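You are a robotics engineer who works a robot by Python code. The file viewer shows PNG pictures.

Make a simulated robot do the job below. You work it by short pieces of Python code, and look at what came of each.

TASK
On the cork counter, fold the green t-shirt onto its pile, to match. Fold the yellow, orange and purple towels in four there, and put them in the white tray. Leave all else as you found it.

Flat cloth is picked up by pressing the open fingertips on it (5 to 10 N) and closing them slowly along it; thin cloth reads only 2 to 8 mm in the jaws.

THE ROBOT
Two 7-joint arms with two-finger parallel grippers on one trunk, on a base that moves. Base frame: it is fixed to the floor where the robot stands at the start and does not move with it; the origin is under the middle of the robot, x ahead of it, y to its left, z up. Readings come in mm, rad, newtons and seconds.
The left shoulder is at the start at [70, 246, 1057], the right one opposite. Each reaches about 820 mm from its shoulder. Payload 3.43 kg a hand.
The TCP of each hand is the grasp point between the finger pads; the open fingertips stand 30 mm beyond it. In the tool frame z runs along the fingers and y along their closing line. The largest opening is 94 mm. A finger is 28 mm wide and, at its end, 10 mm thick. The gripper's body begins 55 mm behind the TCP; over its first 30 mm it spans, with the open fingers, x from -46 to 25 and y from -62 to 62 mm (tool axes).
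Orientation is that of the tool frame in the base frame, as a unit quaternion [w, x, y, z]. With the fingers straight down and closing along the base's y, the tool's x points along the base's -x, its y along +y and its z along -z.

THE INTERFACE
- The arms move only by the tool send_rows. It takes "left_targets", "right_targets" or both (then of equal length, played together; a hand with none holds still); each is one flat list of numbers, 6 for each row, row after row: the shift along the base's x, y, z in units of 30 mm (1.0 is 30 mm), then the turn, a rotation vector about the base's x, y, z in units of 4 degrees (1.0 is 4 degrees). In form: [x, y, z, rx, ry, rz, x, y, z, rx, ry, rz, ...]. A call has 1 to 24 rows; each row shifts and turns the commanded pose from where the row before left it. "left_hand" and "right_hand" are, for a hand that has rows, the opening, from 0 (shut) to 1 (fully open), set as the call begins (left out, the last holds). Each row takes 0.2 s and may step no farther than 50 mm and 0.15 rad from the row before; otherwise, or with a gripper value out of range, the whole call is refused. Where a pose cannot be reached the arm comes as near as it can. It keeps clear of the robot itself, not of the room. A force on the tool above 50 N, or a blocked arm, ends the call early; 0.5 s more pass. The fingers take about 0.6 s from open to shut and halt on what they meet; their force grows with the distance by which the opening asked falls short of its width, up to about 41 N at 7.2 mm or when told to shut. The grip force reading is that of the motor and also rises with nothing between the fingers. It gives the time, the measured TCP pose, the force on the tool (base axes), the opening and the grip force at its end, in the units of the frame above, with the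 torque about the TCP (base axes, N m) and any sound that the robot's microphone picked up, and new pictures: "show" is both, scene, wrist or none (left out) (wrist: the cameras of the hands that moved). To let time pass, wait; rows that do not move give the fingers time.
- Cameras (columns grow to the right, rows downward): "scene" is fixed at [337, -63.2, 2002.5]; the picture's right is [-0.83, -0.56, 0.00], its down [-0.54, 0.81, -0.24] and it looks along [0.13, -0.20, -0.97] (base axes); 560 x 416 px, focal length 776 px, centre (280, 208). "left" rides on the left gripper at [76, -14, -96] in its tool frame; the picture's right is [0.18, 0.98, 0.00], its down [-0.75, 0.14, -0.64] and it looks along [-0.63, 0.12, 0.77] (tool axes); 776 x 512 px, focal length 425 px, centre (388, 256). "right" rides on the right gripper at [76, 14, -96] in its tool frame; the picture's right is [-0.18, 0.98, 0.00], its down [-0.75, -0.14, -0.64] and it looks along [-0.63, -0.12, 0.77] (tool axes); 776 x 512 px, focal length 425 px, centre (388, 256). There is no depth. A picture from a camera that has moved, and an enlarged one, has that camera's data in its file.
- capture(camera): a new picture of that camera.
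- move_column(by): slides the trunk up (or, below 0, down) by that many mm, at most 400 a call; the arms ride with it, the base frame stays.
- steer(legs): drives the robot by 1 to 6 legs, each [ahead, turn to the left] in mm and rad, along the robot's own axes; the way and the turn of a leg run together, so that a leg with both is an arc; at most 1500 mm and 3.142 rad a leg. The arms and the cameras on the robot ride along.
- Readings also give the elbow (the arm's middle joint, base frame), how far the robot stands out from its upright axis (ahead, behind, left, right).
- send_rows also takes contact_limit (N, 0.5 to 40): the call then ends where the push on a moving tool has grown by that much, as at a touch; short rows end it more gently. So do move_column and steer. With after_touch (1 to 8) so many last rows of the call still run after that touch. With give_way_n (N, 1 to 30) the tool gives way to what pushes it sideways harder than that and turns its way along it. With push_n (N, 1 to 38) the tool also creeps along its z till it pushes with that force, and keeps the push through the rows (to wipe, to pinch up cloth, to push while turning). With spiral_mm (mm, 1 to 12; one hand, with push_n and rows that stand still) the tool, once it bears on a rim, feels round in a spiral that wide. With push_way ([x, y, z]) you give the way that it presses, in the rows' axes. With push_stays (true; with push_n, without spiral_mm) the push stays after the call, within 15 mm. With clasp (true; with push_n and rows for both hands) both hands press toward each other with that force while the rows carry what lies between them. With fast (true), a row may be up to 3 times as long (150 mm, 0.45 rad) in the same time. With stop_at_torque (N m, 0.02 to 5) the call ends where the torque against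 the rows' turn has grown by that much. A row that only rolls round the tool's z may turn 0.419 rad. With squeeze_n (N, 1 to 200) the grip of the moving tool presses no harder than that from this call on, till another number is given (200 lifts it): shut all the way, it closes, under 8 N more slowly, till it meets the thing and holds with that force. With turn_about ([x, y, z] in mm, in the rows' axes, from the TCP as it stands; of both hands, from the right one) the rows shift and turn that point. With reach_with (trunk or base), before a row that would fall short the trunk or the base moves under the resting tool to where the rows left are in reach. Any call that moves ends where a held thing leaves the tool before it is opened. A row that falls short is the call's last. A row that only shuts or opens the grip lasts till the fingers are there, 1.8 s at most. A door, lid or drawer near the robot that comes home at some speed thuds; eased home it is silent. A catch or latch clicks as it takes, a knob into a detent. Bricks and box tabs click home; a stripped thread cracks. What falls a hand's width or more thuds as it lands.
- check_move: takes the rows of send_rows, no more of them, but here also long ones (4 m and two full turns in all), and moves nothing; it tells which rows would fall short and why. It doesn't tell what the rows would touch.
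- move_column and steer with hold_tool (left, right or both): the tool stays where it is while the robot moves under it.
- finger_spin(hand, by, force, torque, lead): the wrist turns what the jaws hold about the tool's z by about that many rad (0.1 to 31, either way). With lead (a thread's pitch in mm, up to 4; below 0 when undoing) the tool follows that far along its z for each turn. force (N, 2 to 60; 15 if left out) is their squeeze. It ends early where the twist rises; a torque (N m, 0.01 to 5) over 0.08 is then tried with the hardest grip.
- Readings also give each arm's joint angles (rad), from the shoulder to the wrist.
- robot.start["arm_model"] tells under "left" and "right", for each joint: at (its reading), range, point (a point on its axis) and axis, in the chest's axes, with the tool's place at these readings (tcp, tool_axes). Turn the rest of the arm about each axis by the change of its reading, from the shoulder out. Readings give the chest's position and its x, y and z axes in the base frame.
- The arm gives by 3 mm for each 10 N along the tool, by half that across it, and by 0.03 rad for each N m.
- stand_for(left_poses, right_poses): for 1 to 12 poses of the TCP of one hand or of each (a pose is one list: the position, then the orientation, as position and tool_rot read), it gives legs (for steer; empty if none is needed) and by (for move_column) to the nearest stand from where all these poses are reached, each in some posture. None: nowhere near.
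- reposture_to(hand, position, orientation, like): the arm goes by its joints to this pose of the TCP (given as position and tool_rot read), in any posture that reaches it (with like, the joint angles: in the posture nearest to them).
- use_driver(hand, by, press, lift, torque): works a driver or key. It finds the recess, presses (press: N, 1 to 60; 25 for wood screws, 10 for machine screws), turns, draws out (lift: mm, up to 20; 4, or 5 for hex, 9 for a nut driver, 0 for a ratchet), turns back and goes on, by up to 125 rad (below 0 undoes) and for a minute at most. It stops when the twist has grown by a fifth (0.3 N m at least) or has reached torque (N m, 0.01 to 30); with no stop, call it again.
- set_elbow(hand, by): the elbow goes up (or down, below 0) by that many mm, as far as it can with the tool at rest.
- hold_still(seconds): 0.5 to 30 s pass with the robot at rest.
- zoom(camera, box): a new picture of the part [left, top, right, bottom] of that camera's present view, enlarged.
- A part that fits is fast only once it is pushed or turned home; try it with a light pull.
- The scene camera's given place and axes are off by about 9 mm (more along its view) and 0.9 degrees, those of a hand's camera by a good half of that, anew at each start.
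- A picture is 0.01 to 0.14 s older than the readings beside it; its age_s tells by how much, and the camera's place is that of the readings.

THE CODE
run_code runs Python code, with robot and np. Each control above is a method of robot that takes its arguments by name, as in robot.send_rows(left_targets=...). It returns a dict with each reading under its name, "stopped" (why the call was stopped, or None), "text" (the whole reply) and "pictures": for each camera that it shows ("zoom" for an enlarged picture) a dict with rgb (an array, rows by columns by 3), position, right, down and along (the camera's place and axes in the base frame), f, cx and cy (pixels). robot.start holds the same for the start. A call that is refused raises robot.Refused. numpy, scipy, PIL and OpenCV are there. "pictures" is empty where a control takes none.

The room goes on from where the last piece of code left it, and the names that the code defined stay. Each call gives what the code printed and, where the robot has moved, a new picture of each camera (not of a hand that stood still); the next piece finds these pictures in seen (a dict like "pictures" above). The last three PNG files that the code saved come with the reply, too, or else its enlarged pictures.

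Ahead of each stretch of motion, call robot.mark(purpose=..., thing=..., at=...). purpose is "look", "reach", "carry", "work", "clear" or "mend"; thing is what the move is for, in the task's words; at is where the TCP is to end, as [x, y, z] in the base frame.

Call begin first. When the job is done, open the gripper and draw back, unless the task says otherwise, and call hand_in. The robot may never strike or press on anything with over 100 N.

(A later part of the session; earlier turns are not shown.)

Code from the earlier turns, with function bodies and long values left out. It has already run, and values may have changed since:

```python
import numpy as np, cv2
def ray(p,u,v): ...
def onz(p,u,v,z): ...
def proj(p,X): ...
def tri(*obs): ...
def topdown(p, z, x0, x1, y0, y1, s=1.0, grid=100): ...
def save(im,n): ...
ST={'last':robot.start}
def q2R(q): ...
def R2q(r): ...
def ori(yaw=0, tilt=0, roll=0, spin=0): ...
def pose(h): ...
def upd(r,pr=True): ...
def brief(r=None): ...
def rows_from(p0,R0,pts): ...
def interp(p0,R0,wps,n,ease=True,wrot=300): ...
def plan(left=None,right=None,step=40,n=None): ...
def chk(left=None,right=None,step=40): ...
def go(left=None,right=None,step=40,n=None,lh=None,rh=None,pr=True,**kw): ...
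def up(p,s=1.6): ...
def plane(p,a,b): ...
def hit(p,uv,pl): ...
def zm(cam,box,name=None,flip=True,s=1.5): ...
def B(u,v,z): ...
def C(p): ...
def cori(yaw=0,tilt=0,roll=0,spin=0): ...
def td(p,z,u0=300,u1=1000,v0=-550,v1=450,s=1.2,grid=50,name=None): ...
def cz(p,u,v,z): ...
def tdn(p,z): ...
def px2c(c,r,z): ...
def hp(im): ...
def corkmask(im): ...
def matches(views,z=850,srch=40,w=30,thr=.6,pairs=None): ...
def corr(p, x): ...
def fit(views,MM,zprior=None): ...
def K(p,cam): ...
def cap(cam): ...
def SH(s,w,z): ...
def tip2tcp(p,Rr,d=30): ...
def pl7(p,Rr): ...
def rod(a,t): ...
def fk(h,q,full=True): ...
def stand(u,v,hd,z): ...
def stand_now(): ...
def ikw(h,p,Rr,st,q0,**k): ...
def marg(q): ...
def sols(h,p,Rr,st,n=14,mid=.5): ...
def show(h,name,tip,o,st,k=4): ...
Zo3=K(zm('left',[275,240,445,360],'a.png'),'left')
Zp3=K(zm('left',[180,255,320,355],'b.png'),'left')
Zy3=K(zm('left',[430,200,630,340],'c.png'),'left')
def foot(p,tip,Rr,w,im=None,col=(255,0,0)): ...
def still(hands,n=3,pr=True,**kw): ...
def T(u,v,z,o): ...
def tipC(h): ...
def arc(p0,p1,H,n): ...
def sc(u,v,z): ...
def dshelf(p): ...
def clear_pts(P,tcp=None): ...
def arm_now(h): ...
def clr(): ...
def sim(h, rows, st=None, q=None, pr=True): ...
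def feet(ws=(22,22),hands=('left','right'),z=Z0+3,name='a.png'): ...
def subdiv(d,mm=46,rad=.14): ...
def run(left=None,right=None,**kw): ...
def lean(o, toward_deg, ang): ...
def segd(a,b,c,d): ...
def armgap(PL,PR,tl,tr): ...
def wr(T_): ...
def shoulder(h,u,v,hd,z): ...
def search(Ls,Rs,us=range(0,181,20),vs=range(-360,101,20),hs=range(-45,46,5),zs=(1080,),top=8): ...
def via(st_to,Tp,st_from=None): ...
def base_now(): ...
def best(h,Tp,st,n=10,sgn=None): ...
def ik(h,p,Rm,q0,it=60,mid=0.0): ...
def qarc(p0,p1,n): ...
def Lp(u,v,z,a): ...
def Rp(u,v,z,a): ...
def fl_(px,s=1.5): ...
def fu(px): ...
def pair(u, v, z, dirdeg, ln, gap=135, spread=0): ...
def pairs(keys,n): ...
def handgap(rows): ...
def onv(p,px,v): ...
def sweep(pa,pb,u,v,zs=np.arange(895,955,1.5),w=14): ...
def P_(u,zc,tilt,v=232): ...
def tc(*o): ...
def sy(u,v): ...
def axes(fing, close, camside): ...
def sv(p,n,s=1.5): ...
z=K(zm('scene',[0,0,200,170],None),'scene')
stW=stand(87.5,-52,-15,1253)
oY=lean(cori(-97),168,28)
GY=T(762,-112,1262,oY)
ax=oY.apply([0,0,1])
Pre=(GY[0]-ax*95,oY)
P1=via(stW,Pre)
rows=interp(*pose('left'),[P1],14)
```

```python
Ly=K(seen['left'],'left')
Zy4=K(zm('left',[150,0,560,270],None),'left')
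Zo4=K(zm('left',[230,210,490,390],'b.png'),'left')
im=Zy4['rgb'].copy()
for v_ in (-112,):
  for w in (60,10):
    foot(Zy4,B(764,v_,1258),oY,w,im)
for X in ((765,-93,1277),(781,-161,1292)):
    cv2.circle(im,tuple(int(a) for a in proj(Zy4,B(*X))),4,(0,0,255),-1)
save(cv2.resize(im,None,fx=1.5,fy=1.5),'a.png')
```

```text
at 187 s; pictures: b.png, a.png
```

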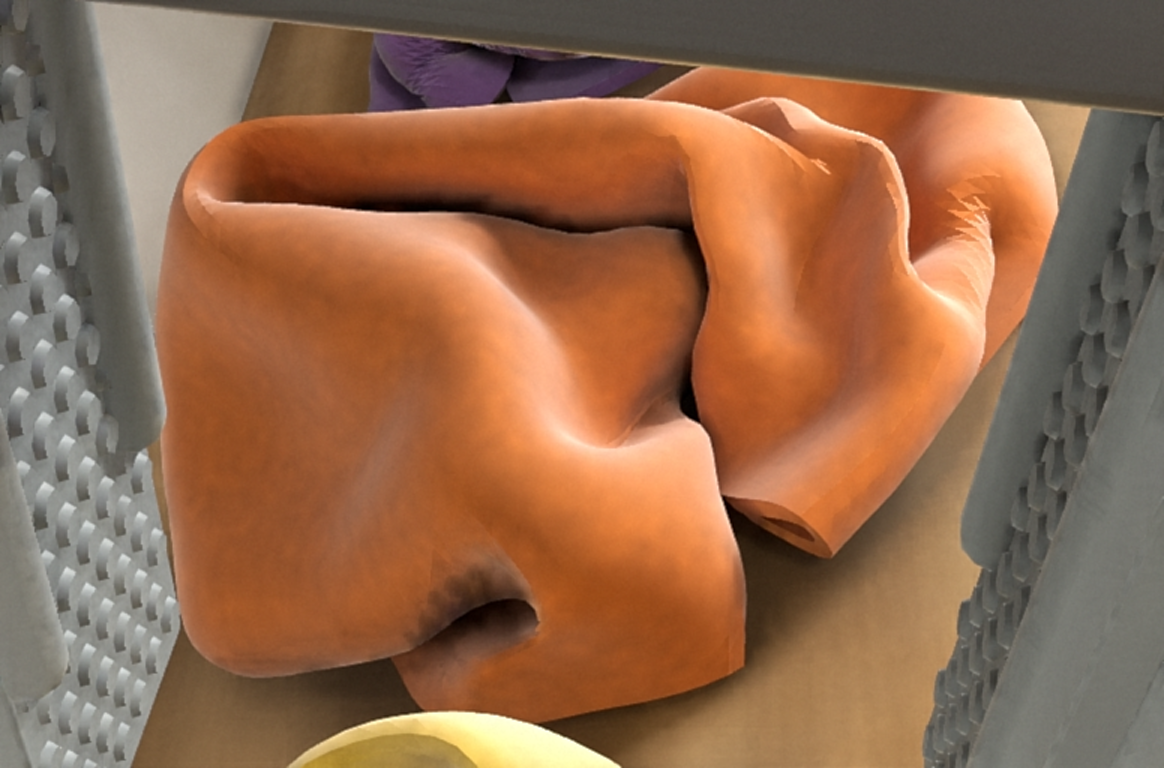

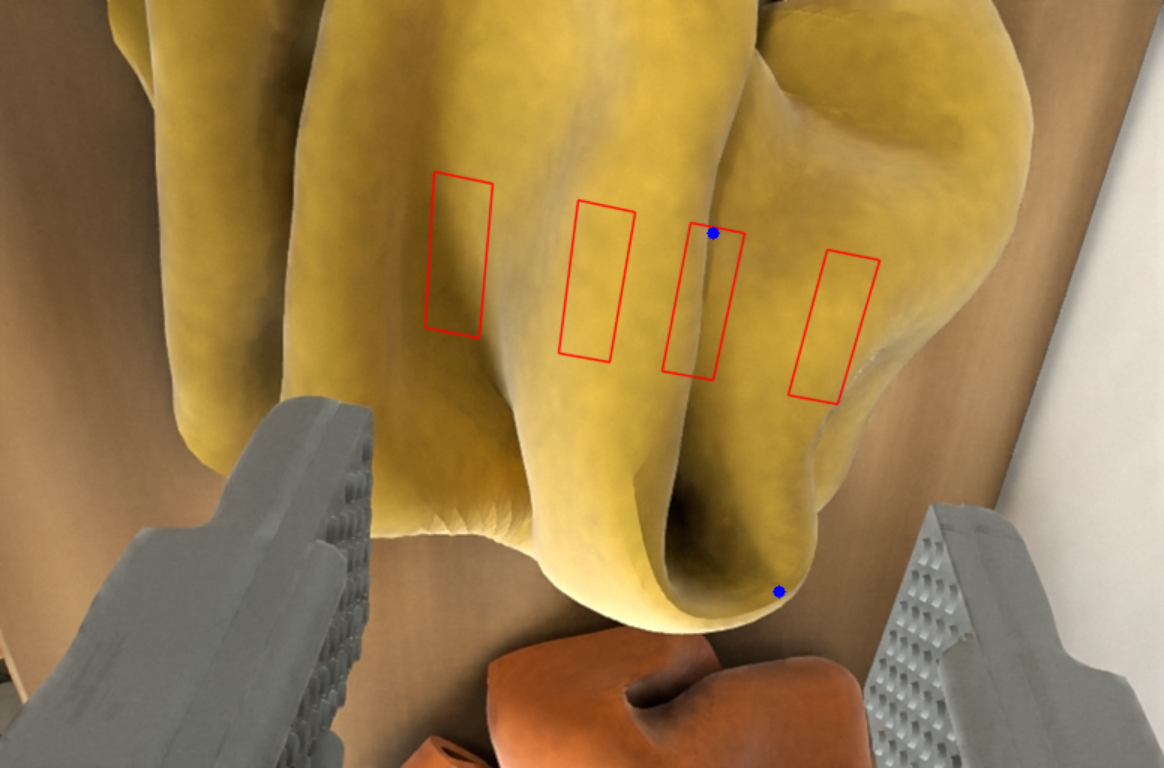

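```python
oY=lean(cori(-94),176,22)
GY=T(756,-114,1251,oY); ax=oY.apply([0,0,1])
rows=interp(*pose('left'),[(GY[0]-ax*50,oY),GY],6)
sim('left',rows)
robot.mark(purpose='reach',thing='yellow towel',at=GY[0].round().tolist())
r=run(rows,lh=52/94)
if not r['stopped']:
    r=still(['left'],3,left_hand=0,squeeze_n=30)
```

```text
left err 0 margin 0.59 gaps [155, 151, 147, 136, 126, 120] elbow end [ 498.  146. 1323.] [1.79, 0.26, 1.86, 1.04, 0.49, 2.18, 1.71]
t 188.9 stopped: None | sound: None
  l [ 710.7 -247.9 1278.6] F [-0.1  0.2 -0.4] w 52.0 g 0.1 elb [ 516.   52. 1325.] j [1.79, 0.26, 1.85, 1.04, 0.5, 2.18, 1.71]
  r [ 426.9 -365.5 1248.3] F [ 0.1 -0.1  0.7] w 94.0 g 0.0 elb [ 125. -569. 1375.] j [2.16, 0.8, 1.47, 2.0, -0.68, -1.88, 1.57]
  tips [ 755.2 -114.9 1250.8] [ 494.2 -281.7 1219.4]
t 190.8 stopped: None | sound: None
  l [ 711.2 -247.6 1278.8] F [ 0.5  0.4 -0.6] w 7.8 g 30.2 elb [ 515.   52. 1325.] j [1.79, 0.26, 1.85, 1.03, 0.5, 2.17, 1.71]
  r [ 426.9 -365.3 1248.4] F [ 0.  -0.1  0.7] w 94.0 g 0.1 elb [ 125. -569. 1375.] j [2.16, 0.8, 1.47, 2.0, -0.68, -1.88, 1.57]
at 191 s; pictures: scene, left
```

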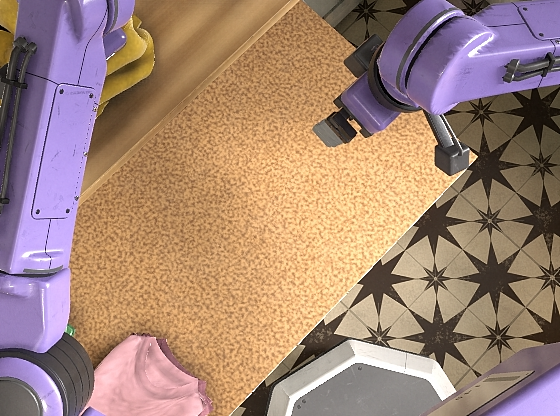

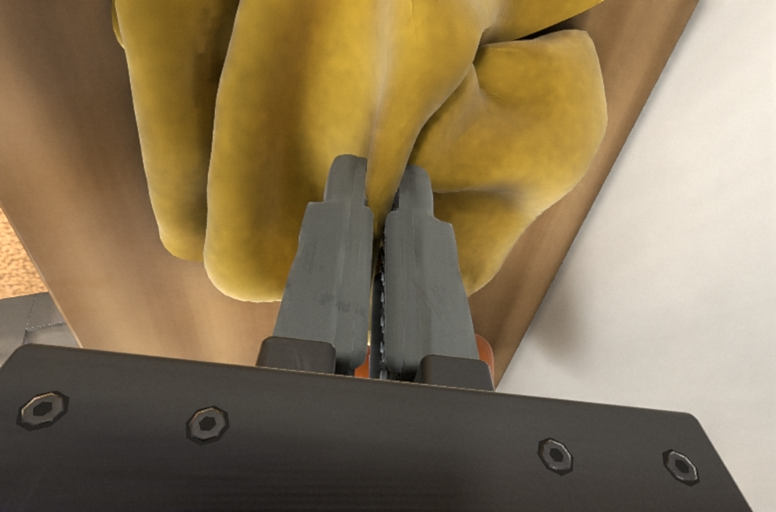

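```python
oH=lean(cori(-100),120,35)
Lw=[T(735,-114,1400,oY),T(640,-118,1490,lean(cori(-97),150,30)),T(490,-125,1480,oH)]
Lr=interp(*pose('left'),Lw,18)
sim('left',Lr)
for yaw,sp,tip in ((90,95,(470,-400,1130)),(75,95,(450,-390,1130)),(65,100,(440,-380,1130))):
    oV=lean(cori(yaw),yaw-180,sp)
    Rr_=interp(*pose('right'),[T(*tip,oV)],18)
    print(C(oV.apply([0,0,1])),C(oV.apply([1,0,0])))
    sim('right',Rr_);print(handgap(Rr_))
```

```text
left err 0 margin 0.25 gaps [130, 144, 160, 178, 197, 219, 230, 232, 235, 240, 245, 246, 237, 228, 219, 210, 200, 196] elbow end [ 468.  191. 1399.] [2.05, 0.37, 2.32, 1.52, 0.74, 2.51, 2.01]
[0.  1.  0.1] [ 0.   0.1 -1. ]
right err 0 margin 0.29 gaps [198, 198, 197, 194, 191, 188, 183, 178, 173, 167, 162, 156, 150, 143, 137, 131, 127, 125] elbow end [ 151. -590. 1210.] [1.23, 1.2, 1.61, 1.44, 0.63, -1.95, -1.23]
hand: shelf gap 101, lowest z 1017
[0.3 1.  0.1] [ 0.   0.1 -1. ]
right err 0 margin 0.19 gaps [199, 201, 202, 203, 203, 203, 202, 201, 200, 199, 198, 196, 195, 192, 189, 187, 185, 184] elbow end [  83. -598. 1238.] [1.45, 1.45, 1.3, 1.77, 0.57, -1.53, -1.55]
hand: shelf gap 139, lowest z 1017
[0.4 0.9 0.2] [ 0.1  0.2 -1. ]
right err 0 margin 0.09 gaps [200, 203, 205, 208, 210, 212, 214, 216, 217, 219, 220, 222, 222, 222, 222, 222, 222, 223] elbow end [  48. -595. 1240.] [1.78, 1.57, 0.88, 1.94, 0.64, -1.34, -1.79]
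hand: shelf gap 153, lowest z 1005
at 191 s; pictures: none, as the robot has not moved
```

```python
oV=lean(cori(80),-100,95)
Rr_=interp(*pose('right'),[T(460,-400,1130,oV)],18)
robot.mark(purpose='carry',thing='yellow towel',at=Lw[-1][0].round().tolist())
if run(Lr,Rr_,check=True):
    run(Lr,Rr_)
clr()
```

```text
18 every row is in reach
t 192.9 stopped: stopped in row 9 (left hand): the arm was blocked (hand on something outside); the commanded pose is now the measured one | sound: None
  l [ 686.5 -242.2 1425.9] F [ 0.2  0.5 -1.8] w 7.8 g 30.6 elb [ 450.    1. 1415.] j [2.14, 0.01, 1.75, 0.51, 0.58, 2.35, 1.36]
  r [ 407.1 -415.6 1203.7] F [-0.3 -0.8  3.2] w 94.0 g 0.1 elb [ -16. -606. 1272.] j [1.78, 1.41, 1.63, 2.28, -0.98, -1.14, 0.55]
  tips [ 730.3 -114.2 1398.1] [ 491.7 -320.2 1182.5]
   left elbow [ 444.   84. 1415.] wrist [ 648. -106. 1602.] shelf gap [224. 227. 293.]
   right elbow [  96. -597. 1273.] wrist [ 376. -424. 1339.] shelf gap [484. 235. 195.]
at 193 s; hardest press of base, trunk or arm so far: 43 N; pictures: scene, right, left
```

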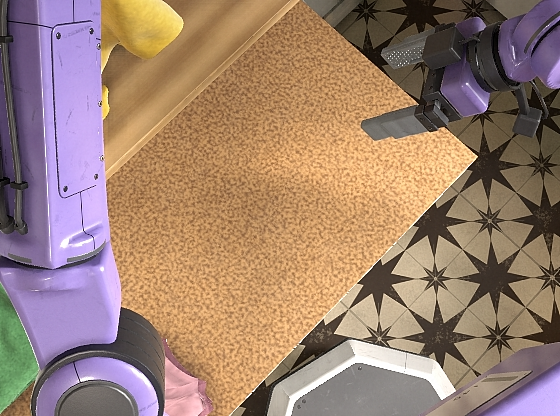

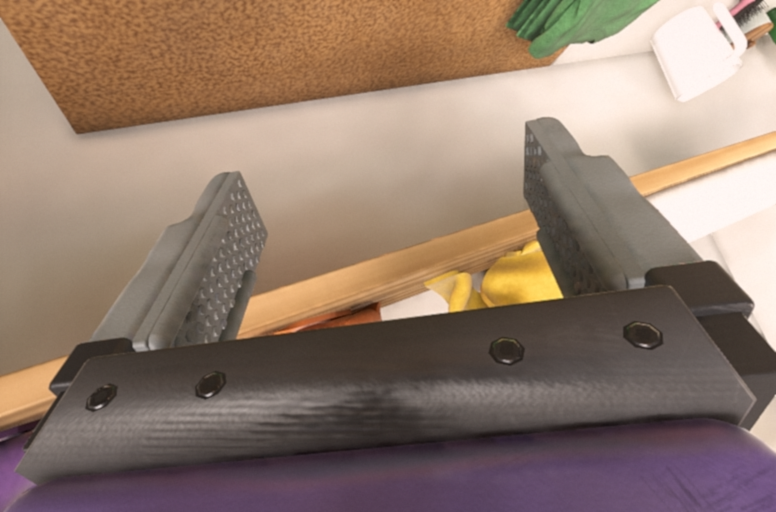

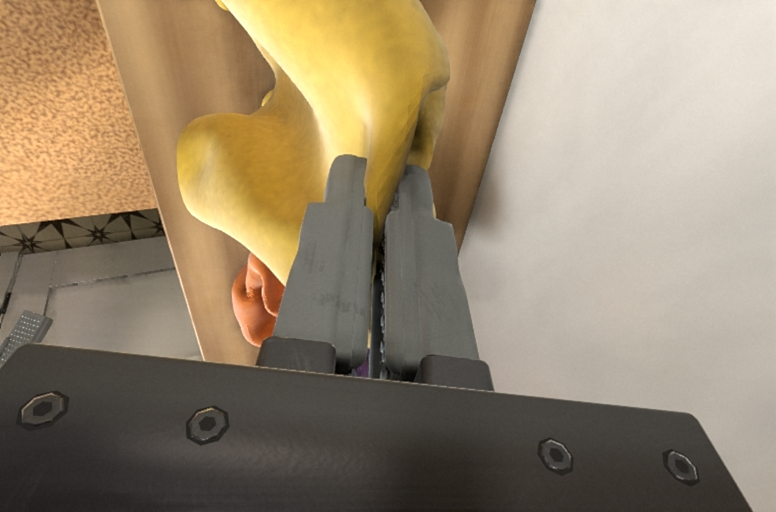

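```python
print(ST['last']['text'])
pics={k:v for k,v in globals().items() if isinstance(v,dict) and 'rgb' in v and 'along' in v}
for k,p in pics.items():
    # highest wall point that the picture shows
    H,W=p['rgb'].shape[:2];best_=-1
    for x in (0,W/2,W):
        for y in (0,H*.33,H*.66):
            o,d=ray(p,x,y);o=C(o);d=C(d)
            if d[0]>.05: best_=max(best_,o[2]+d[2]*(931-o[0])/d[0])
    if best_>1250: print(k,C(p['position']).round(),round(best_))
```

```text
time_s: 192.9
left_position: [686.5, -242.2, 1425.9]
left_tool_rot: [0.155, 0.778, 0.599, 0.112]
left_contact_force: [0.2, 0.5, -1.8]
left_ft_torque: [-0.06, -0.06, -0.05]
left_width: 7.8
left_gripper_force: 30.6
left_joint angles: [2.143, 0.007, 1.752, 0.51, 0.578, 2.354, 1.358]
left_elbow: [450.0, 1.0, 1415.0]
right_position: [407.1, -415.6, 1203.7]
right_tool_rot: [0.344, -0.092, 0.919, 0.168]
right_contact_force: [-0.3, -0.8, 3.2]
right_ft_torque: [-0.09, 0.22, 0.09]
right_width: 94.0
right_gripper_force: 0.1
right_joint angles: [1.784, 1.408, 1.632, 2.281, -0.976, -1.136, 0.55]
right_elbow: [-16.0, -606.0, 1272.0]
left joints allow a turn about the tool's z of: [4.363, -1.745]
right joints allow a turn about the tool's z of: [2.443, -3.491]
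the left wrist leant on something, up to 44 N
trunk travel left (down, up): [-833.0, 7.0]
robot x, y, heading: [78.0, -67.9, -0.437]
stands out: [660.0, 270.0, 310.0, 590.0]
chest position: [77.5, -66.2, 1253.9]
chest axes: [[0.9066, -0.4219, -0.0008], [0.4219, 0.9066, -0.0014], [0.0013, 0.0009, 1.0]]
hardest press of base, trunk or arm so far: 43 N
stops so far: 1
stopped in row 9 (left hand): the arm was blocked (hand on something outside); the commanded pose is now the measured one
R1 [ 215. -384. 1229.] 1304
R2 [ 270. -370. 1424.] 1407
L2 [ 226.  102. 1488.] 1337
Zp [ 270. -370. 1424.] 1265
R1k [ 214. -385. 1234.] 1307
R2k [ 268. -370. 1429.] 1411
L2k [ 230.  107. 1484.] 1332
Zpk [ 268. -370. 1429.] 1269
L3 [ 249.  -50. 1483.] 1280
Ly [ 663.  -11. 1446.] 1432
Zy4 [ 663.  -11. 1446.] 1263
Zo4 [ 663.  -11. 1446.] 1268
at 193 s; hardest press of base, trunk or arm so far: 43 N; pictures: none, as the robot has not moved
```

```python
_dshelf0=dshelf
UP=[600,1640]
def dshelf(p):
    du=max(UP[0]-p[0],0);dz=max(UP[1]-p[2],0)
    return min(_dshelf0(p),np.hypot(du,dz))
Lw=[T(700,-114,1388,lean(cori(-95),172,28)),T(590,-118,1400,lean(cori(-97),150,38)),T(480,-125,1460,lean(cori(-100),120,40))]
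Lr=interp(*pose('left'),Lw,12)
sim('left',Lr)
Rr_=interp(*pose('right'),[T(460,-400,1120,oV)],12)
sim('right',Rr_)
print(run(Lr,Rr_,check=True))
```

```text
left err 0 margin 0.23 gaps [-6, 6, 15, 32, 54, 77, 94, 100, 107, 115, 125, 131] elbow end [ 476.  214. 1381.] [1.99, 0.45, 2.33, 1.71, 0.87, 2.32, 2.22]
right err 0 margin 0.23 gaps [193, 190, 187, 185, 182, 180, 177, 173, 170, 167, 165, 164] elbow end [ 113. -596. 1231.] [1.37, 1.34, 1.37, 1.61, 0.61, -1.7, -1.47]
12 every row is in reach
True
at 195 s; hardest press of base, trunk or arm so far: 43 N; pictures: scene
```

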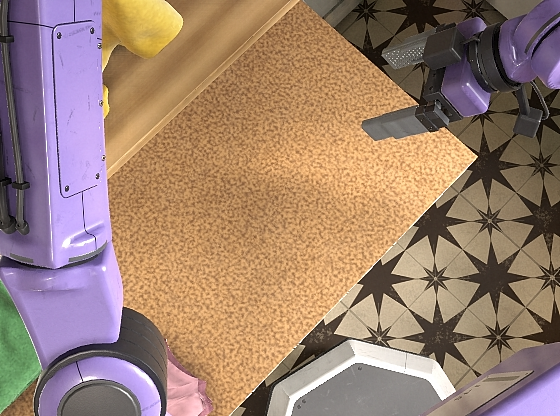

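```python
robot.mark(purpose='carry',thing='yellow towel',at=Lw[-1][0].round().tolist())
r=run(Lr,Rr_);clr();print([l for l in r['text'].split('\n') if 'leant' in l or 'press' in l])
```

```text
t 198.7 stopped: None | sound: None
  l [ 441.3 -192.7 1483.3] F [-0.7  1.8 -1.5] w 7.6 g 30.0 elb [ 501.  134. 1388.] j [2.03, 0.48, 2.28, 1.71, 0.96, 2.24, 2.26]
  r [ 368.2 -505.  1117. ] F [-1.3  0.4  7.1] w 94.0 g 0.2 elb [  -0. -608. 1230.] j [1.4, 1.35, 1.35, 1.62, 0.61, -1.68, -1.48]
  tips [ 478.6 -125.8 1460.3] [ 459.4 -400.  1119.6]
   left elbow [ 469.  222. 1387.] wrist [ 408.   -3. 1629.] shelf gap [188. 137. 132.]
   right elbow [ 111. -598. 1230.] wrist [ 420. -616. 1101.] shelf gap [467. 175. 166.]
['the left wrist leant on something, up to 16 N', 'hardest press of base, trunk or arm so far: 43 N']
at 199 s; hardest press of base, trunk or arm so far: 43 N; pictures: scene, right, left
```

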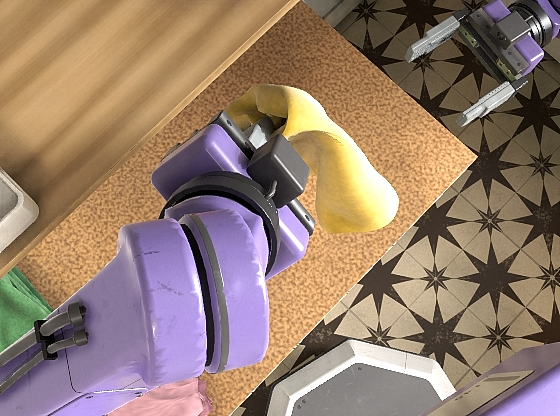

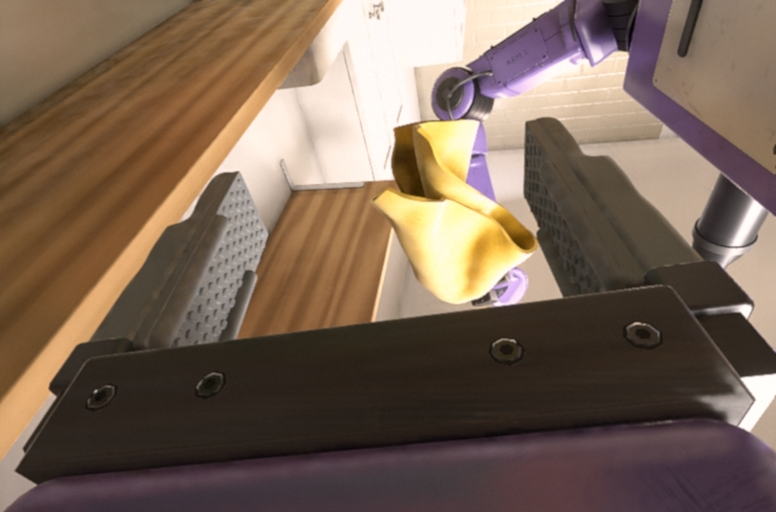

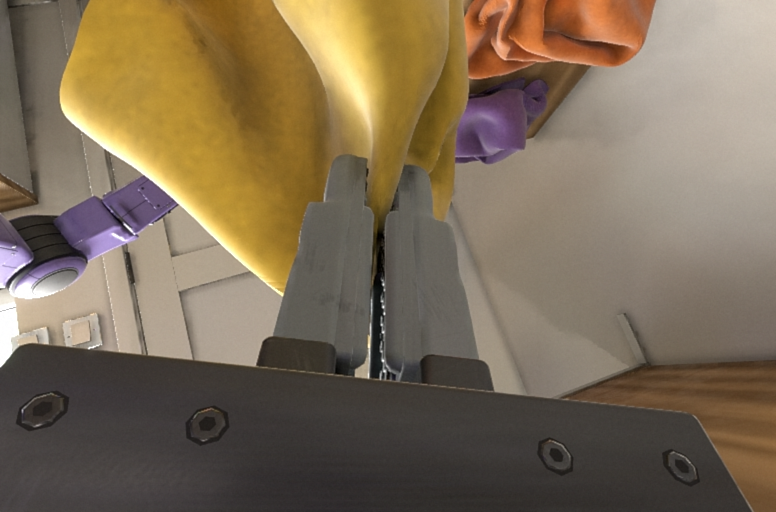

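```python
Rh=K(seen['right'],'right');Lh=K(seen['left'],'left');Sh=K(seen['scene'],'scene')
def onu(p,x,y,u):
    o,d=ray(p,x,y);o=C(o);d=C(d);return o+d*(u-o[0])/d[0]
print('back corner on wall',onu(Rh,292,190,931),onu(Lh,645,365,931))
zt=onu(Rh,292,190,931)[2]
print('front edge',cz(Rh,372,320,zt),cz(Rh,390,235,zt),cz(Rh,395,181,zt))
Za=K(zm('right',[340,100,580,320],'a.png'),'right')
Zs=K(zm('scene',[200,60,440,260],'b.png',flip=False,s=2),'scene')
print(Za['rgb'].shape,Zs['rgb'].shape)
```

```text
back corner on wall [ 931.   329.8 1646.4] [ 931.  -666.9 1651.3]
front edge [ 634.4  -81.6 1646.4] [ 636.1  145.1 1646.4] [ 654.3  344.7 1646.4]
(512, 776, 3) (416, 560, 3)
at 202 s; hardest press of base, trunk or arm so far: 43 N; pictures: a.png, b.png
```

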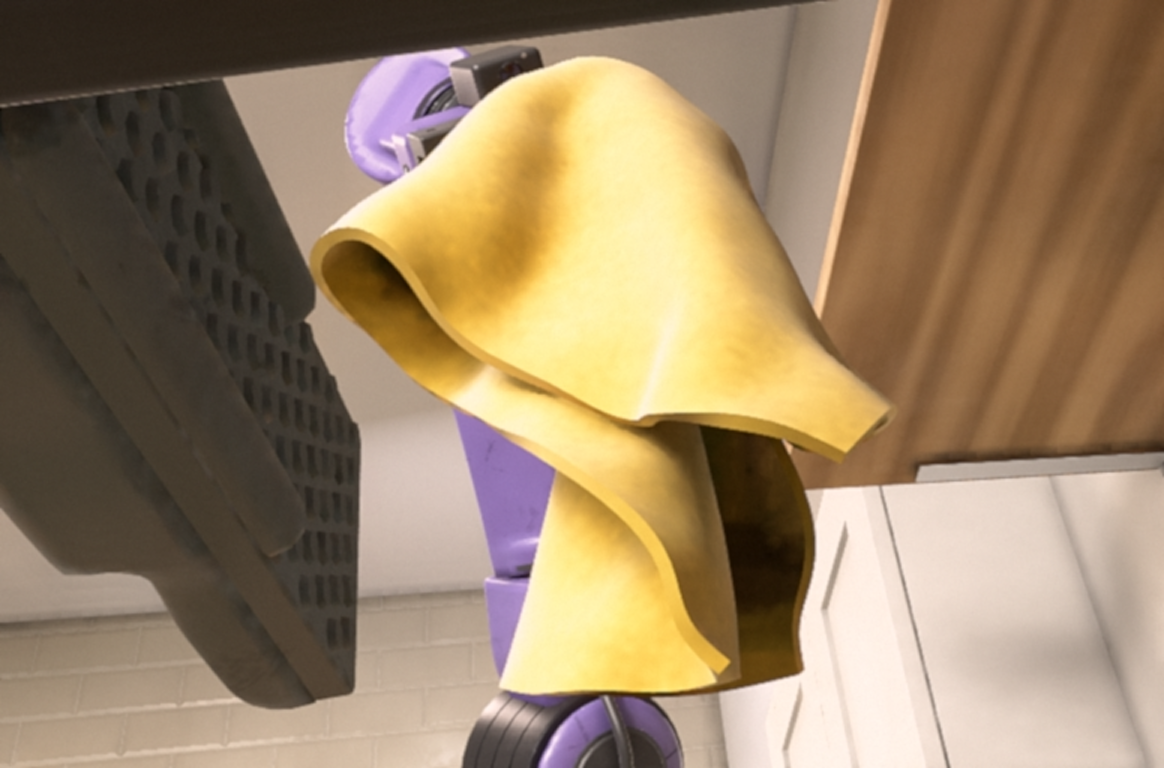

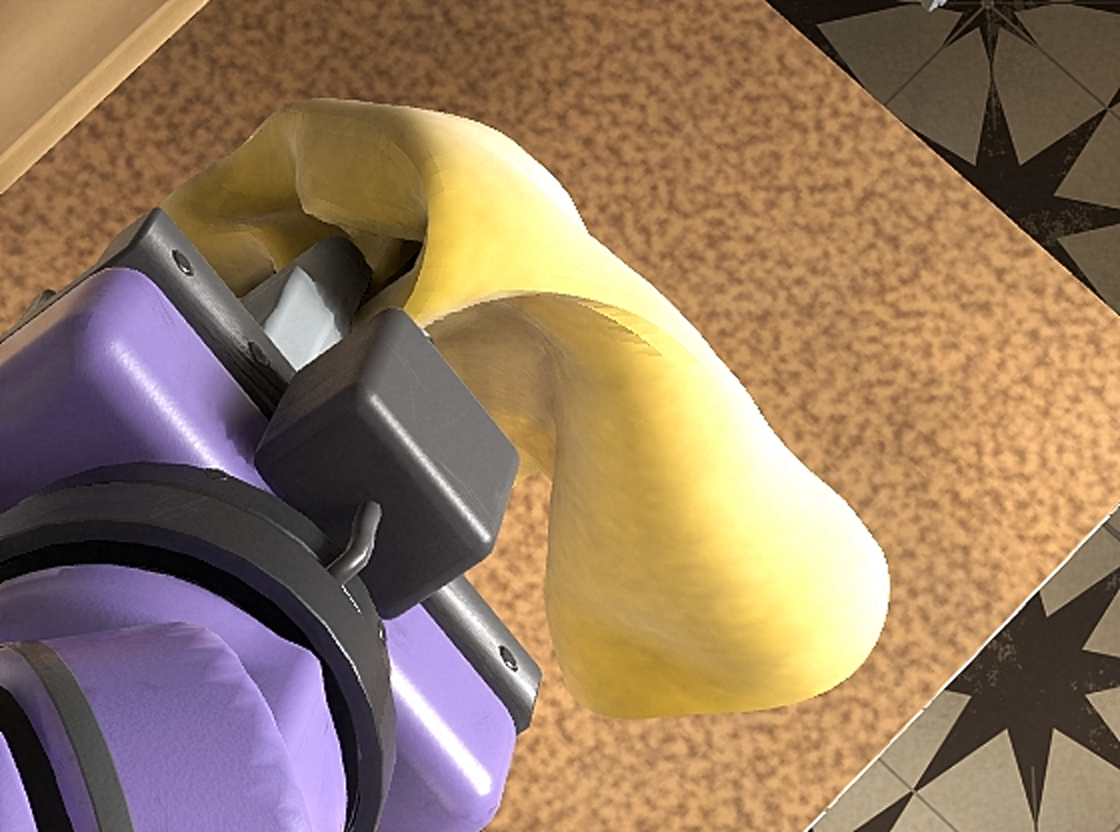

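```python
UP[:]=[630,1645]
def onvC(p,x,y,v):
    o,d=ray(p,x,y);o=C(o);d=C(d);return o+d*(v-o[1])/d[1]
for n,px in (('c1',(842,460)),('c1b',(892,410)),('c2',(728,668)),('c3',(502,690)),('c4',(802,670)),('loop',(325,245)),('top',(590,58))):
    print(n,[onvC(Za,*fl_(px),v).round().tolist() for v in (-220,-170,-120,-70)])
Zb=K(zm('right',[360,105,500,215],'a.png'),'right')
S2=cap('scene');
td(Zs,1420,330,620,-280,20,3,50,'b.png')
save(up(cap('left'),1.5),'c.png')
```

```text
c1 [[513.0, -220.0, 1253.0], [528.0, -170.0, 1290.0], [543.0, -120.0, 1326.0], [558.0, -70.0, 1363.0]]
c1b [[530.0, -220.0, 1268.0], [548.0, -170.0, 1308.0], [565.0, -120.0, 1347.0], [583.0, -70.0, 1386.0]]
c2 [[477.0, -220.0, 1198.0], [486.0, -170.0, 1225.0], [495.0, -120.0, 1253.0], [504.0, -70.0, 1280.0]]
c3 [[428.0, -220.0, 1197.0], [428.0, -170.0, 1225.0], [429.0, -120.0, 1252.0], [430.0, -70.0, 1279.0]]
c4 [[493.0, -220.0, 1196.0], [505.0, -170.0, 1223.0], [517.0, -120.0, 1250.0], [528.0, -70.0, 1277.0]]
loop [[384.0, -220.0, 1333.0], [377.0, -170.0, 1383.0], [370.0, -120.0, 1433.0], [364.0, -70.0, 1484.0]]
top [[460.0, -220.0, 1417.0], [466.0, -170.0, 1481.0], [472.0, -120.0, 1545.0], [478.0, -70.0, 1609.0]]
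at 202 s; hardest press of base, trunk or arm so far: 43 N; pictures: a.png, b.png, c.png
```

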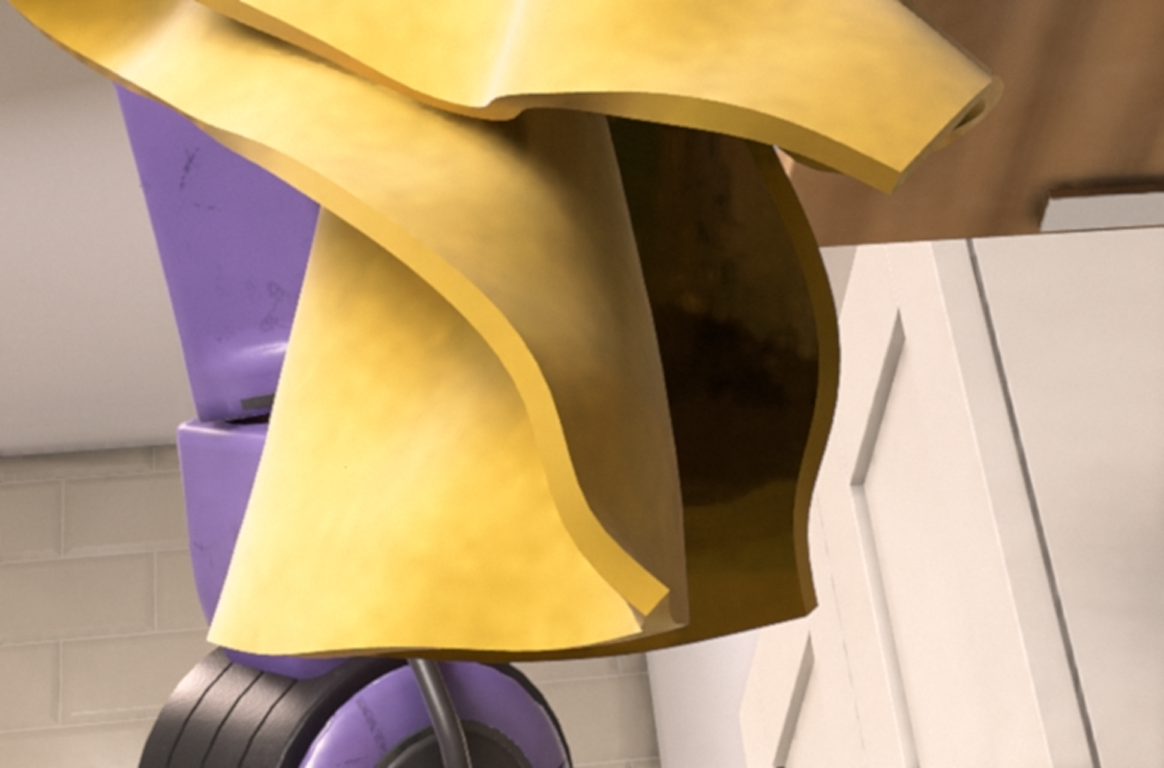

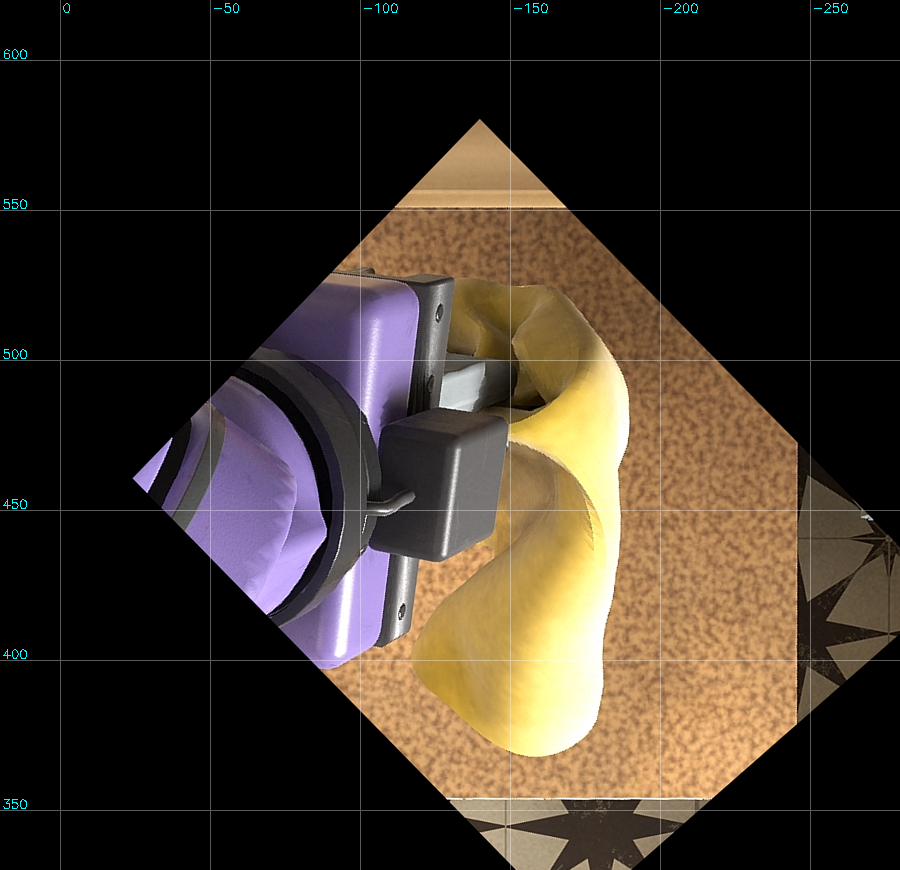

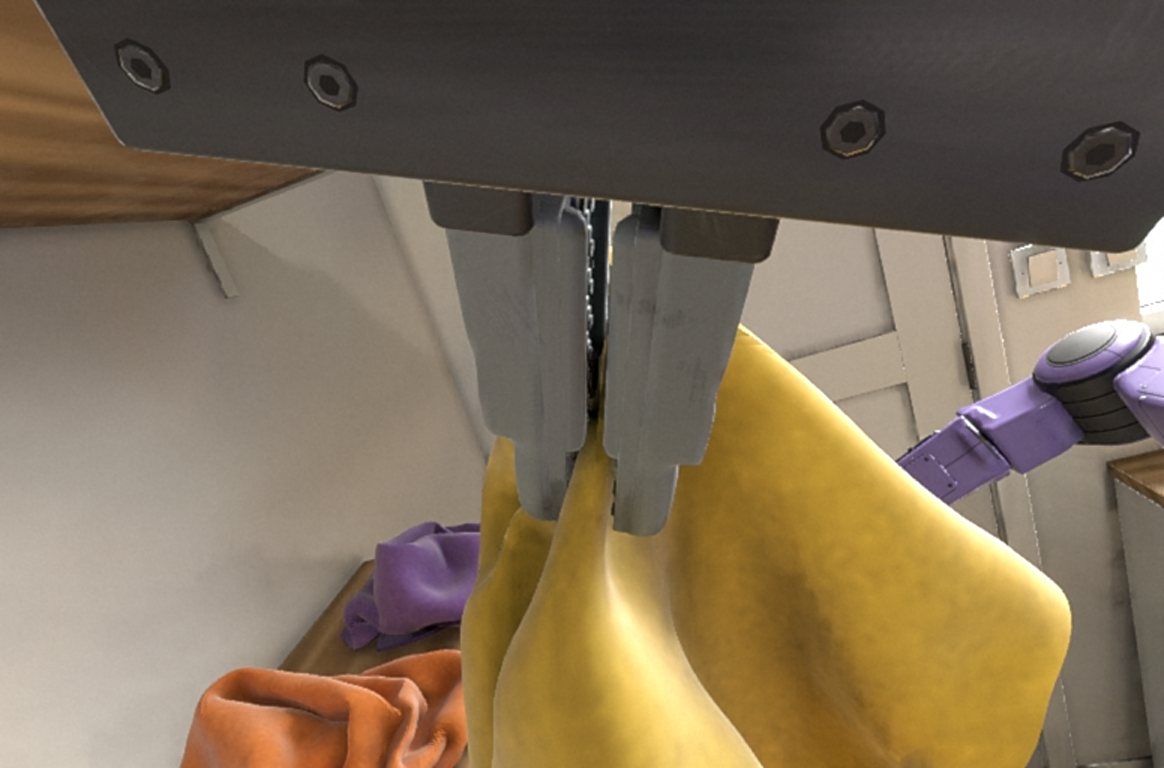

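```python
for yaw,sp,tip in ((72,108,(452,-250,1190)),(80,110,(460,-250,1190))):
    oV=lean(cori(yaw),yaw-180,sp)
    Rr_=interp(*pose('right'),[T(*tip,oV)],6)
    sim('right',Rr_);print(handgap(Rr_))
oV=lean(cori(74),74-180,108)
Rr_=interp(*pose('right'),[T(452,-250,1190,oV)],6)
robot.mark(purpose='reach',thing='yellow towel',at=T(488,-140,1255,oV)[0].round().tolist())
if run(None,Rr_,check=True): run(None,Rr_,rh=60/94)
```

```text
right err 0 margin 0.36 gaps [167, 170, 174, 177, 180, 182] elbow end [ 106. -598. 1229.] [1.36, 1.36, 1.39, 2.15, 0.74, -1.06, -1.99]
hand: shelf gap 131, lowest z 1011
right err 0 margin 0.51 gaps [165, 162, 160, 158, 156, 154] elbow end [ 139. -594. 1223.] [1.36, 1.25, 1.4, 2.01, 0.75, -1.25, -1.84]
hand: shelf gap 127, lowest z 1010
6 every row is in reach
t 204.4 stopped: None | sound: None
  l [ 441.3 -192.6 1483.4] F [-0.7  2.1 -2.1] w 7.6 g 30.0 elb [ 501.  134. 1388.] j [2.03, 0.48, 2.28, 1.71, 0.96, 2.24, 2.26]
  r [ 386.7 -353.4 1180.4] F [-1.4  0.2  7.6] w 60.0 g 0.0 elb [   2. -608. 1230.] j [1.39, 1.34, 1.36, 2.12, 0.73, -1.1, -1.94]
  tips [ 478.6 -125.7 1460.4] [ 452.5 -249.5 1189.6]
at 204 s; hardest press of base, trunk or arm so far: 43 N; pictures: scene, right
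```

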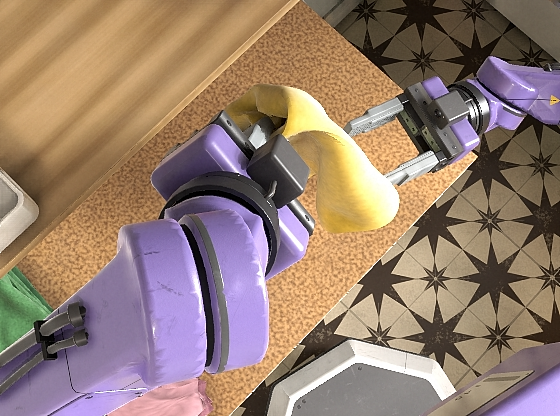

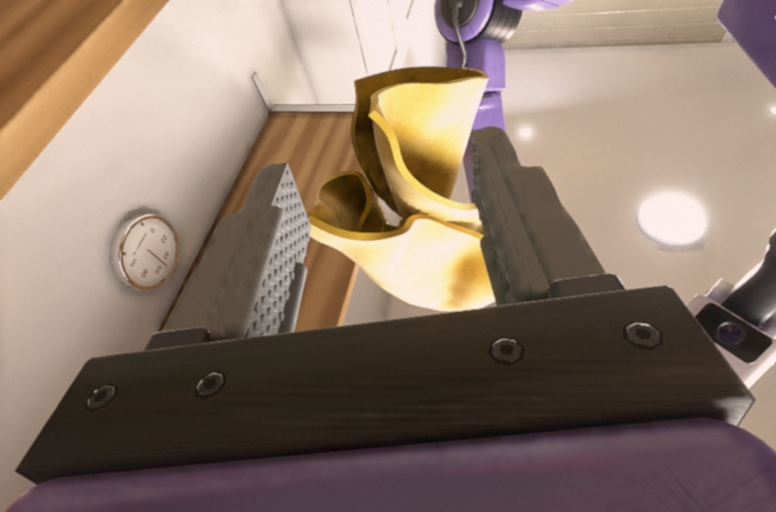

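```python
Zc=K(zm('right',[270,50,560,260],'a.png'),'right')
```

```text
at 206 s; hardest press of base, trunk or arm so far: 43 N; pictures: a.png
```

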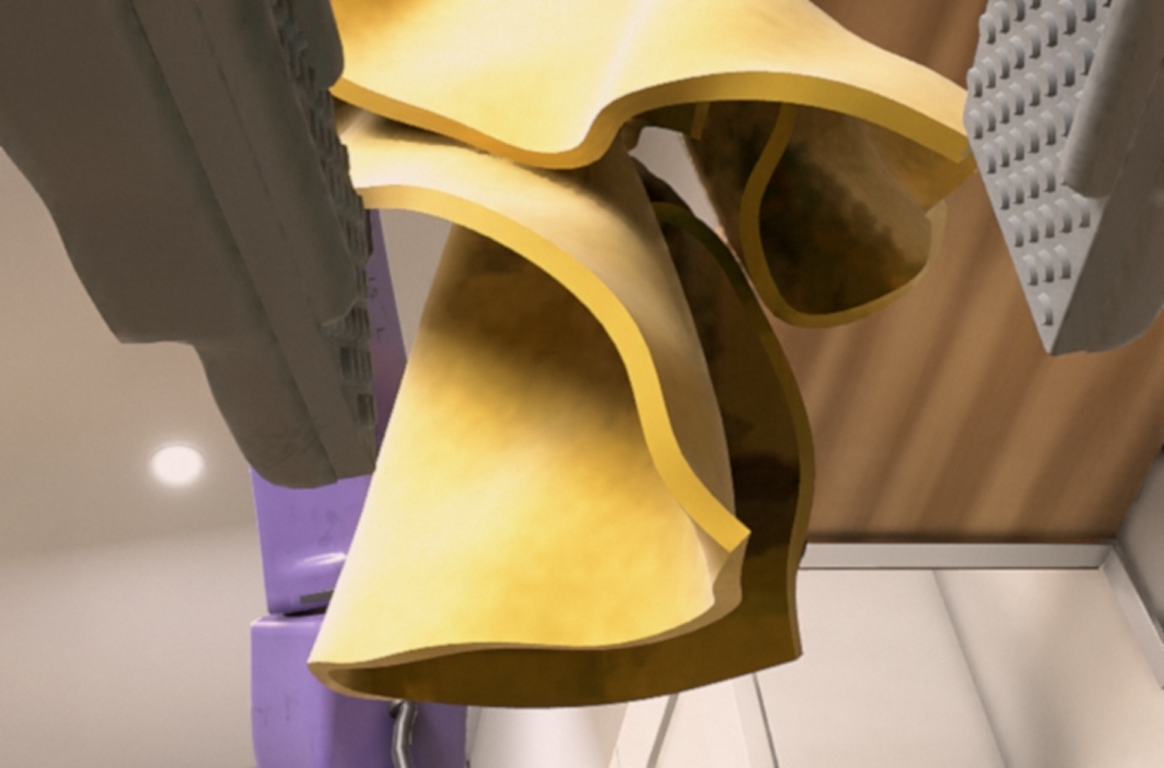

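```python
def t2(pa,a,pb,b): 
    X,e=tc((pa,*fl_(a)),(pb,*fl_(b)));return X.round(1),np.round(e,1)
print('c2 outer',t2(Zb,(668,591),Zc,(750,532)))
print('c2 inner',t2(Zb,(648,615),Zc,(730,553)))
print('c4',t2(Zb,(816,606),Zc,(802,655)))
print('fold',t2(Zb,(208,640),Zc,(308,665)))
print('c1',t2(Zb,(893,191),Zc,(960,162)))
print('kink',t2(Zb,(495,118),Zc,(590,160)))
print('turn',t2(Zb,(686,622),Zc,(738,603)))
# follow the hem in both views by epipolar matching
def match(pa,A,pb,Bs):
    Bs=np.array(Bs,float);Bd=np.vstack([np.linspace(Bs[i],Bs[i+1],25) for i in range(len(Bs)-1)]);out=[]
    for a in A:
        c=[tc((pa,*fl_(a)),(pb,*fl_(b))) for b in Bd];k=int(np.argmin([np.max(x[1]) for x in c]));out.append((c[k][0].round().tolist(),round(float(np.max(c[k][1])),1)))
    return out
print(match(Zb,[(610,565),(570,515),(550,440),(520,360),(450,280),(350,205),(250,145)],Zc,[(740,542),(690,500),(662,450),(645,380),(615,315),(540,250),(440,205),(360,195)]))
```

```text
c2 outer (array([ 486.5, -168.9, 1227.9]), array([0.2, 0.2]))
c2 inner (array([ 484. , -166. , 1226.4]), array([0.3, 0.3]))
c4 (array([ 525.3,  -87.9, 1267.1]), array([0.8, 0.8]))
fold (array([ 429.8,  -64.2, 1283.5]), array([0.7, 0.7]))
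c1 (array([ 512.5, -220.9, 1252.4]), array([0.6, 0.6]))
kink (array([ 467.8, -186.5, 1293.5]), array([0.8, 0.8]))
turn (array([ 494.1, -138.6, 1239.4]), array([0.2, 0.2]))
[([479.0, -169.0, 1232.0], 0.0), ([474.0, -174.0, 1237.0], 0.0), ([473.0, -176.0, 1247.0], 0.1), ([469.0, -180.0, 1257.0], 0.0), ([461.0, -182.0, 1270.0], 0.1), ([448.0, -178.0, 1286.0], 0.1), ([435.0, -165.0, 1307.0], 0.1)]
at 206 s; hardest press of base, trunk or arm so far: 43 N; pictures: none, as the robot has not moved
```

```python
oG=axes((0.27,0.88,0.42),(0.9,-0.36,0.15),(0,0,-1))
G=T(484,-150,1249,oG);ax=oG.apply([0,0,1])
Rr_=interp(*pose('right'),[(G[0]-ax*45,oG),G],6)
sim('right',Rr_);print(handgap(Rr_))
robot.mark(purpose='reach',thing='yellow towel',at=G[0].round().tolist())
if run(None,Rr_,check=True):
    r=run(None,Rr_,rh=46/94)
    if not r['stopped']: r=still(['right'],3,right_hand=0,squeeze_n=30)
```

```text
right err 0 margin 0.35 gaps [173, 166, 159, 152, 145, 142] elbow end [ 194. -578. 1214.] [1.35, 1.05, 1.51, 2.17, 0.97, -0.8, -2.48]
hand: shelf gap 106, lowest z 1053
6 every row is in reach
t 207.6 stopped: None | sound: None
  l [ 441.  -192.7 1483.5] F [-0.1  2.2 -1.7] w 7.6 g 29.3 elb [ 501.  133. 1388.] j [2.03, 0.48, 2.28, 1.71, 0.96, 2.24, 2.26]
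  r [ 435.4 -259.9 1237.1] F [-1.7 -0.2  7.6] w 46.0 g 0.1 elb [  84. -604. 1209.] j [1.31, 1.05, 1.55, 2.17, 0.94, -0.79, -2.46]
  tips [ 478.3 -125.9 1460.5] [ 483.4 -150.1 1249.6]
t 209.8 stopped: None | sound: None
  l [ 441.3 -192.6 1483.4] F [-0.2  2.2 -1.7] w 7.6 g 29.6 elb [ 501.  133. 1387.] j [2.03, 0.48, 2.28, 1.71, 0.96, 2.24, 2.26]
  r [ 436.  -260.5 1237.4] F [-2.1  0.   7.4] w 6.8 g 34.9 elb [  84. -604. 1209.] j [1.31, 1.05, 1.55, 2.16, 0.94, -0.79, -2.46]
at 210 s; hardest press of base, trunk or arm so far: 43 N; pictures: scene, right
```

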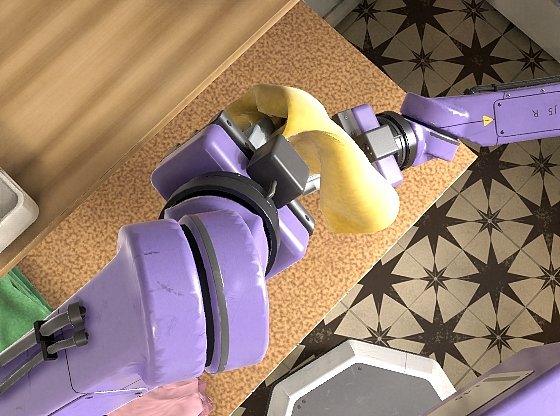

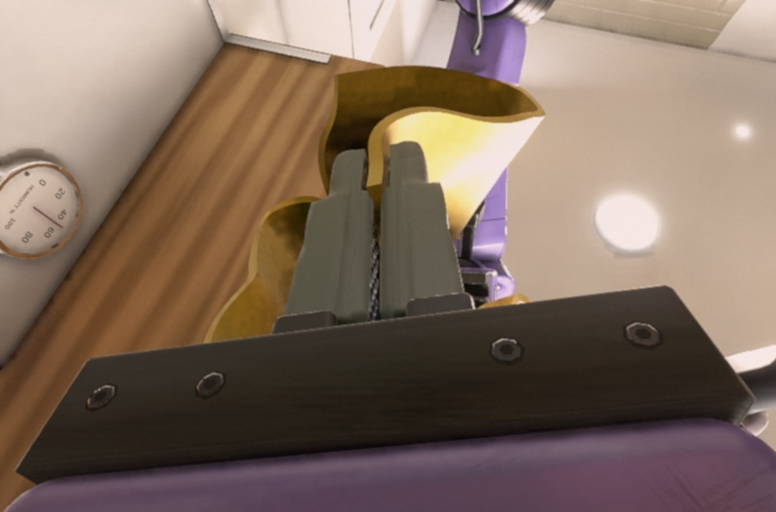

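```python
def oR(sp,yaw=90): return lean(cori(yaw),yaw-180,sp)
def oL(sp,yaw=-90): return lean(cori(yaw),yaw+180,sp)
Rw=[T(484,-250,1300,oR(80,78)),T(482,-300,1400,oR(40,80))]
Lw=[T(476,-112,1435,lean(cori(-100),110,46)),T(474,-105,1385,lean(cori(-100),100,52))]
R1_=interp(*pose('right'),Rw,11);L1_=interp(*pose('left'),Lw,11)
print([round(np.linalg.norm((a[0]+a[1].apply([0,0,30]))-(b[0]+b[1].apply([0,0,30])))) for a,b in zip(L1_,R1_)])
qr=sim('right',R1_);ql=sim('left',L1_)
Rw2=[T(480,-340,1465,lean(oR(12,80),170,10))]
Lw2=[T(470,-50,1330,oL(60,-98)),T(470,-60,1045,oL(82,-95))]
R2_=interp(*R1_[-1],Rw2,12);L2_=interp(*L1_[-1],Lw2,12)
sim('right',R2_,q=qr);sim('left',L2_,q=ql);print(handgap(L2_),handgap(R1_+R2_))
run(L1_+L2_,R1_+R2_,check=True)
```

```text
[205, 196, 190, 188, 192, 185, 178, 176, 180, 189, 196]
right err 0 margin 0.34 gaps [141, 142, 146, 153, 164, 184, 209, 206, 174, 148, 136] elbow end [ 173. -534. 1417.] [2.51, 0.85, 1.22, 1.49, 0.19, -1.9, -0.26]
left err 0 margin 0.24 gaps [162, 162, 163, 162, 159, 154, 150, 146, 144, 142, 142] elbow end [ 459.  321. 1303.] [1.72, 0.88, 2.32, 2.09, 1.45, 1.61, 2.58]
right err 0 margin 0.26 gaps [135, 133, 132, 131, 131, 132, 134, 134, 134, 134, 134, 134] elbow end [ 176. -467. 1482.] [2.71, 0.57, 1.14, 1.2, 0.22, -2.38, -0.08]
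left err 0 margin 0.09 gaps [147, 162, 181, 176, 146, 120, 103, 89, 88, 94, 112, 126] elbow end [ 326.  430. 1184.] [0.29, 1.38, 2.3, 2.25, 2.68, 0.64, 1.08]
hand: shelf gap 83, lowest z 961 hand: shelf gap 106, lowest z 1106
23 every row is in reach
at 214 s; hardest press of base, trunk or arm so far: 43 N; pictures: scene
```

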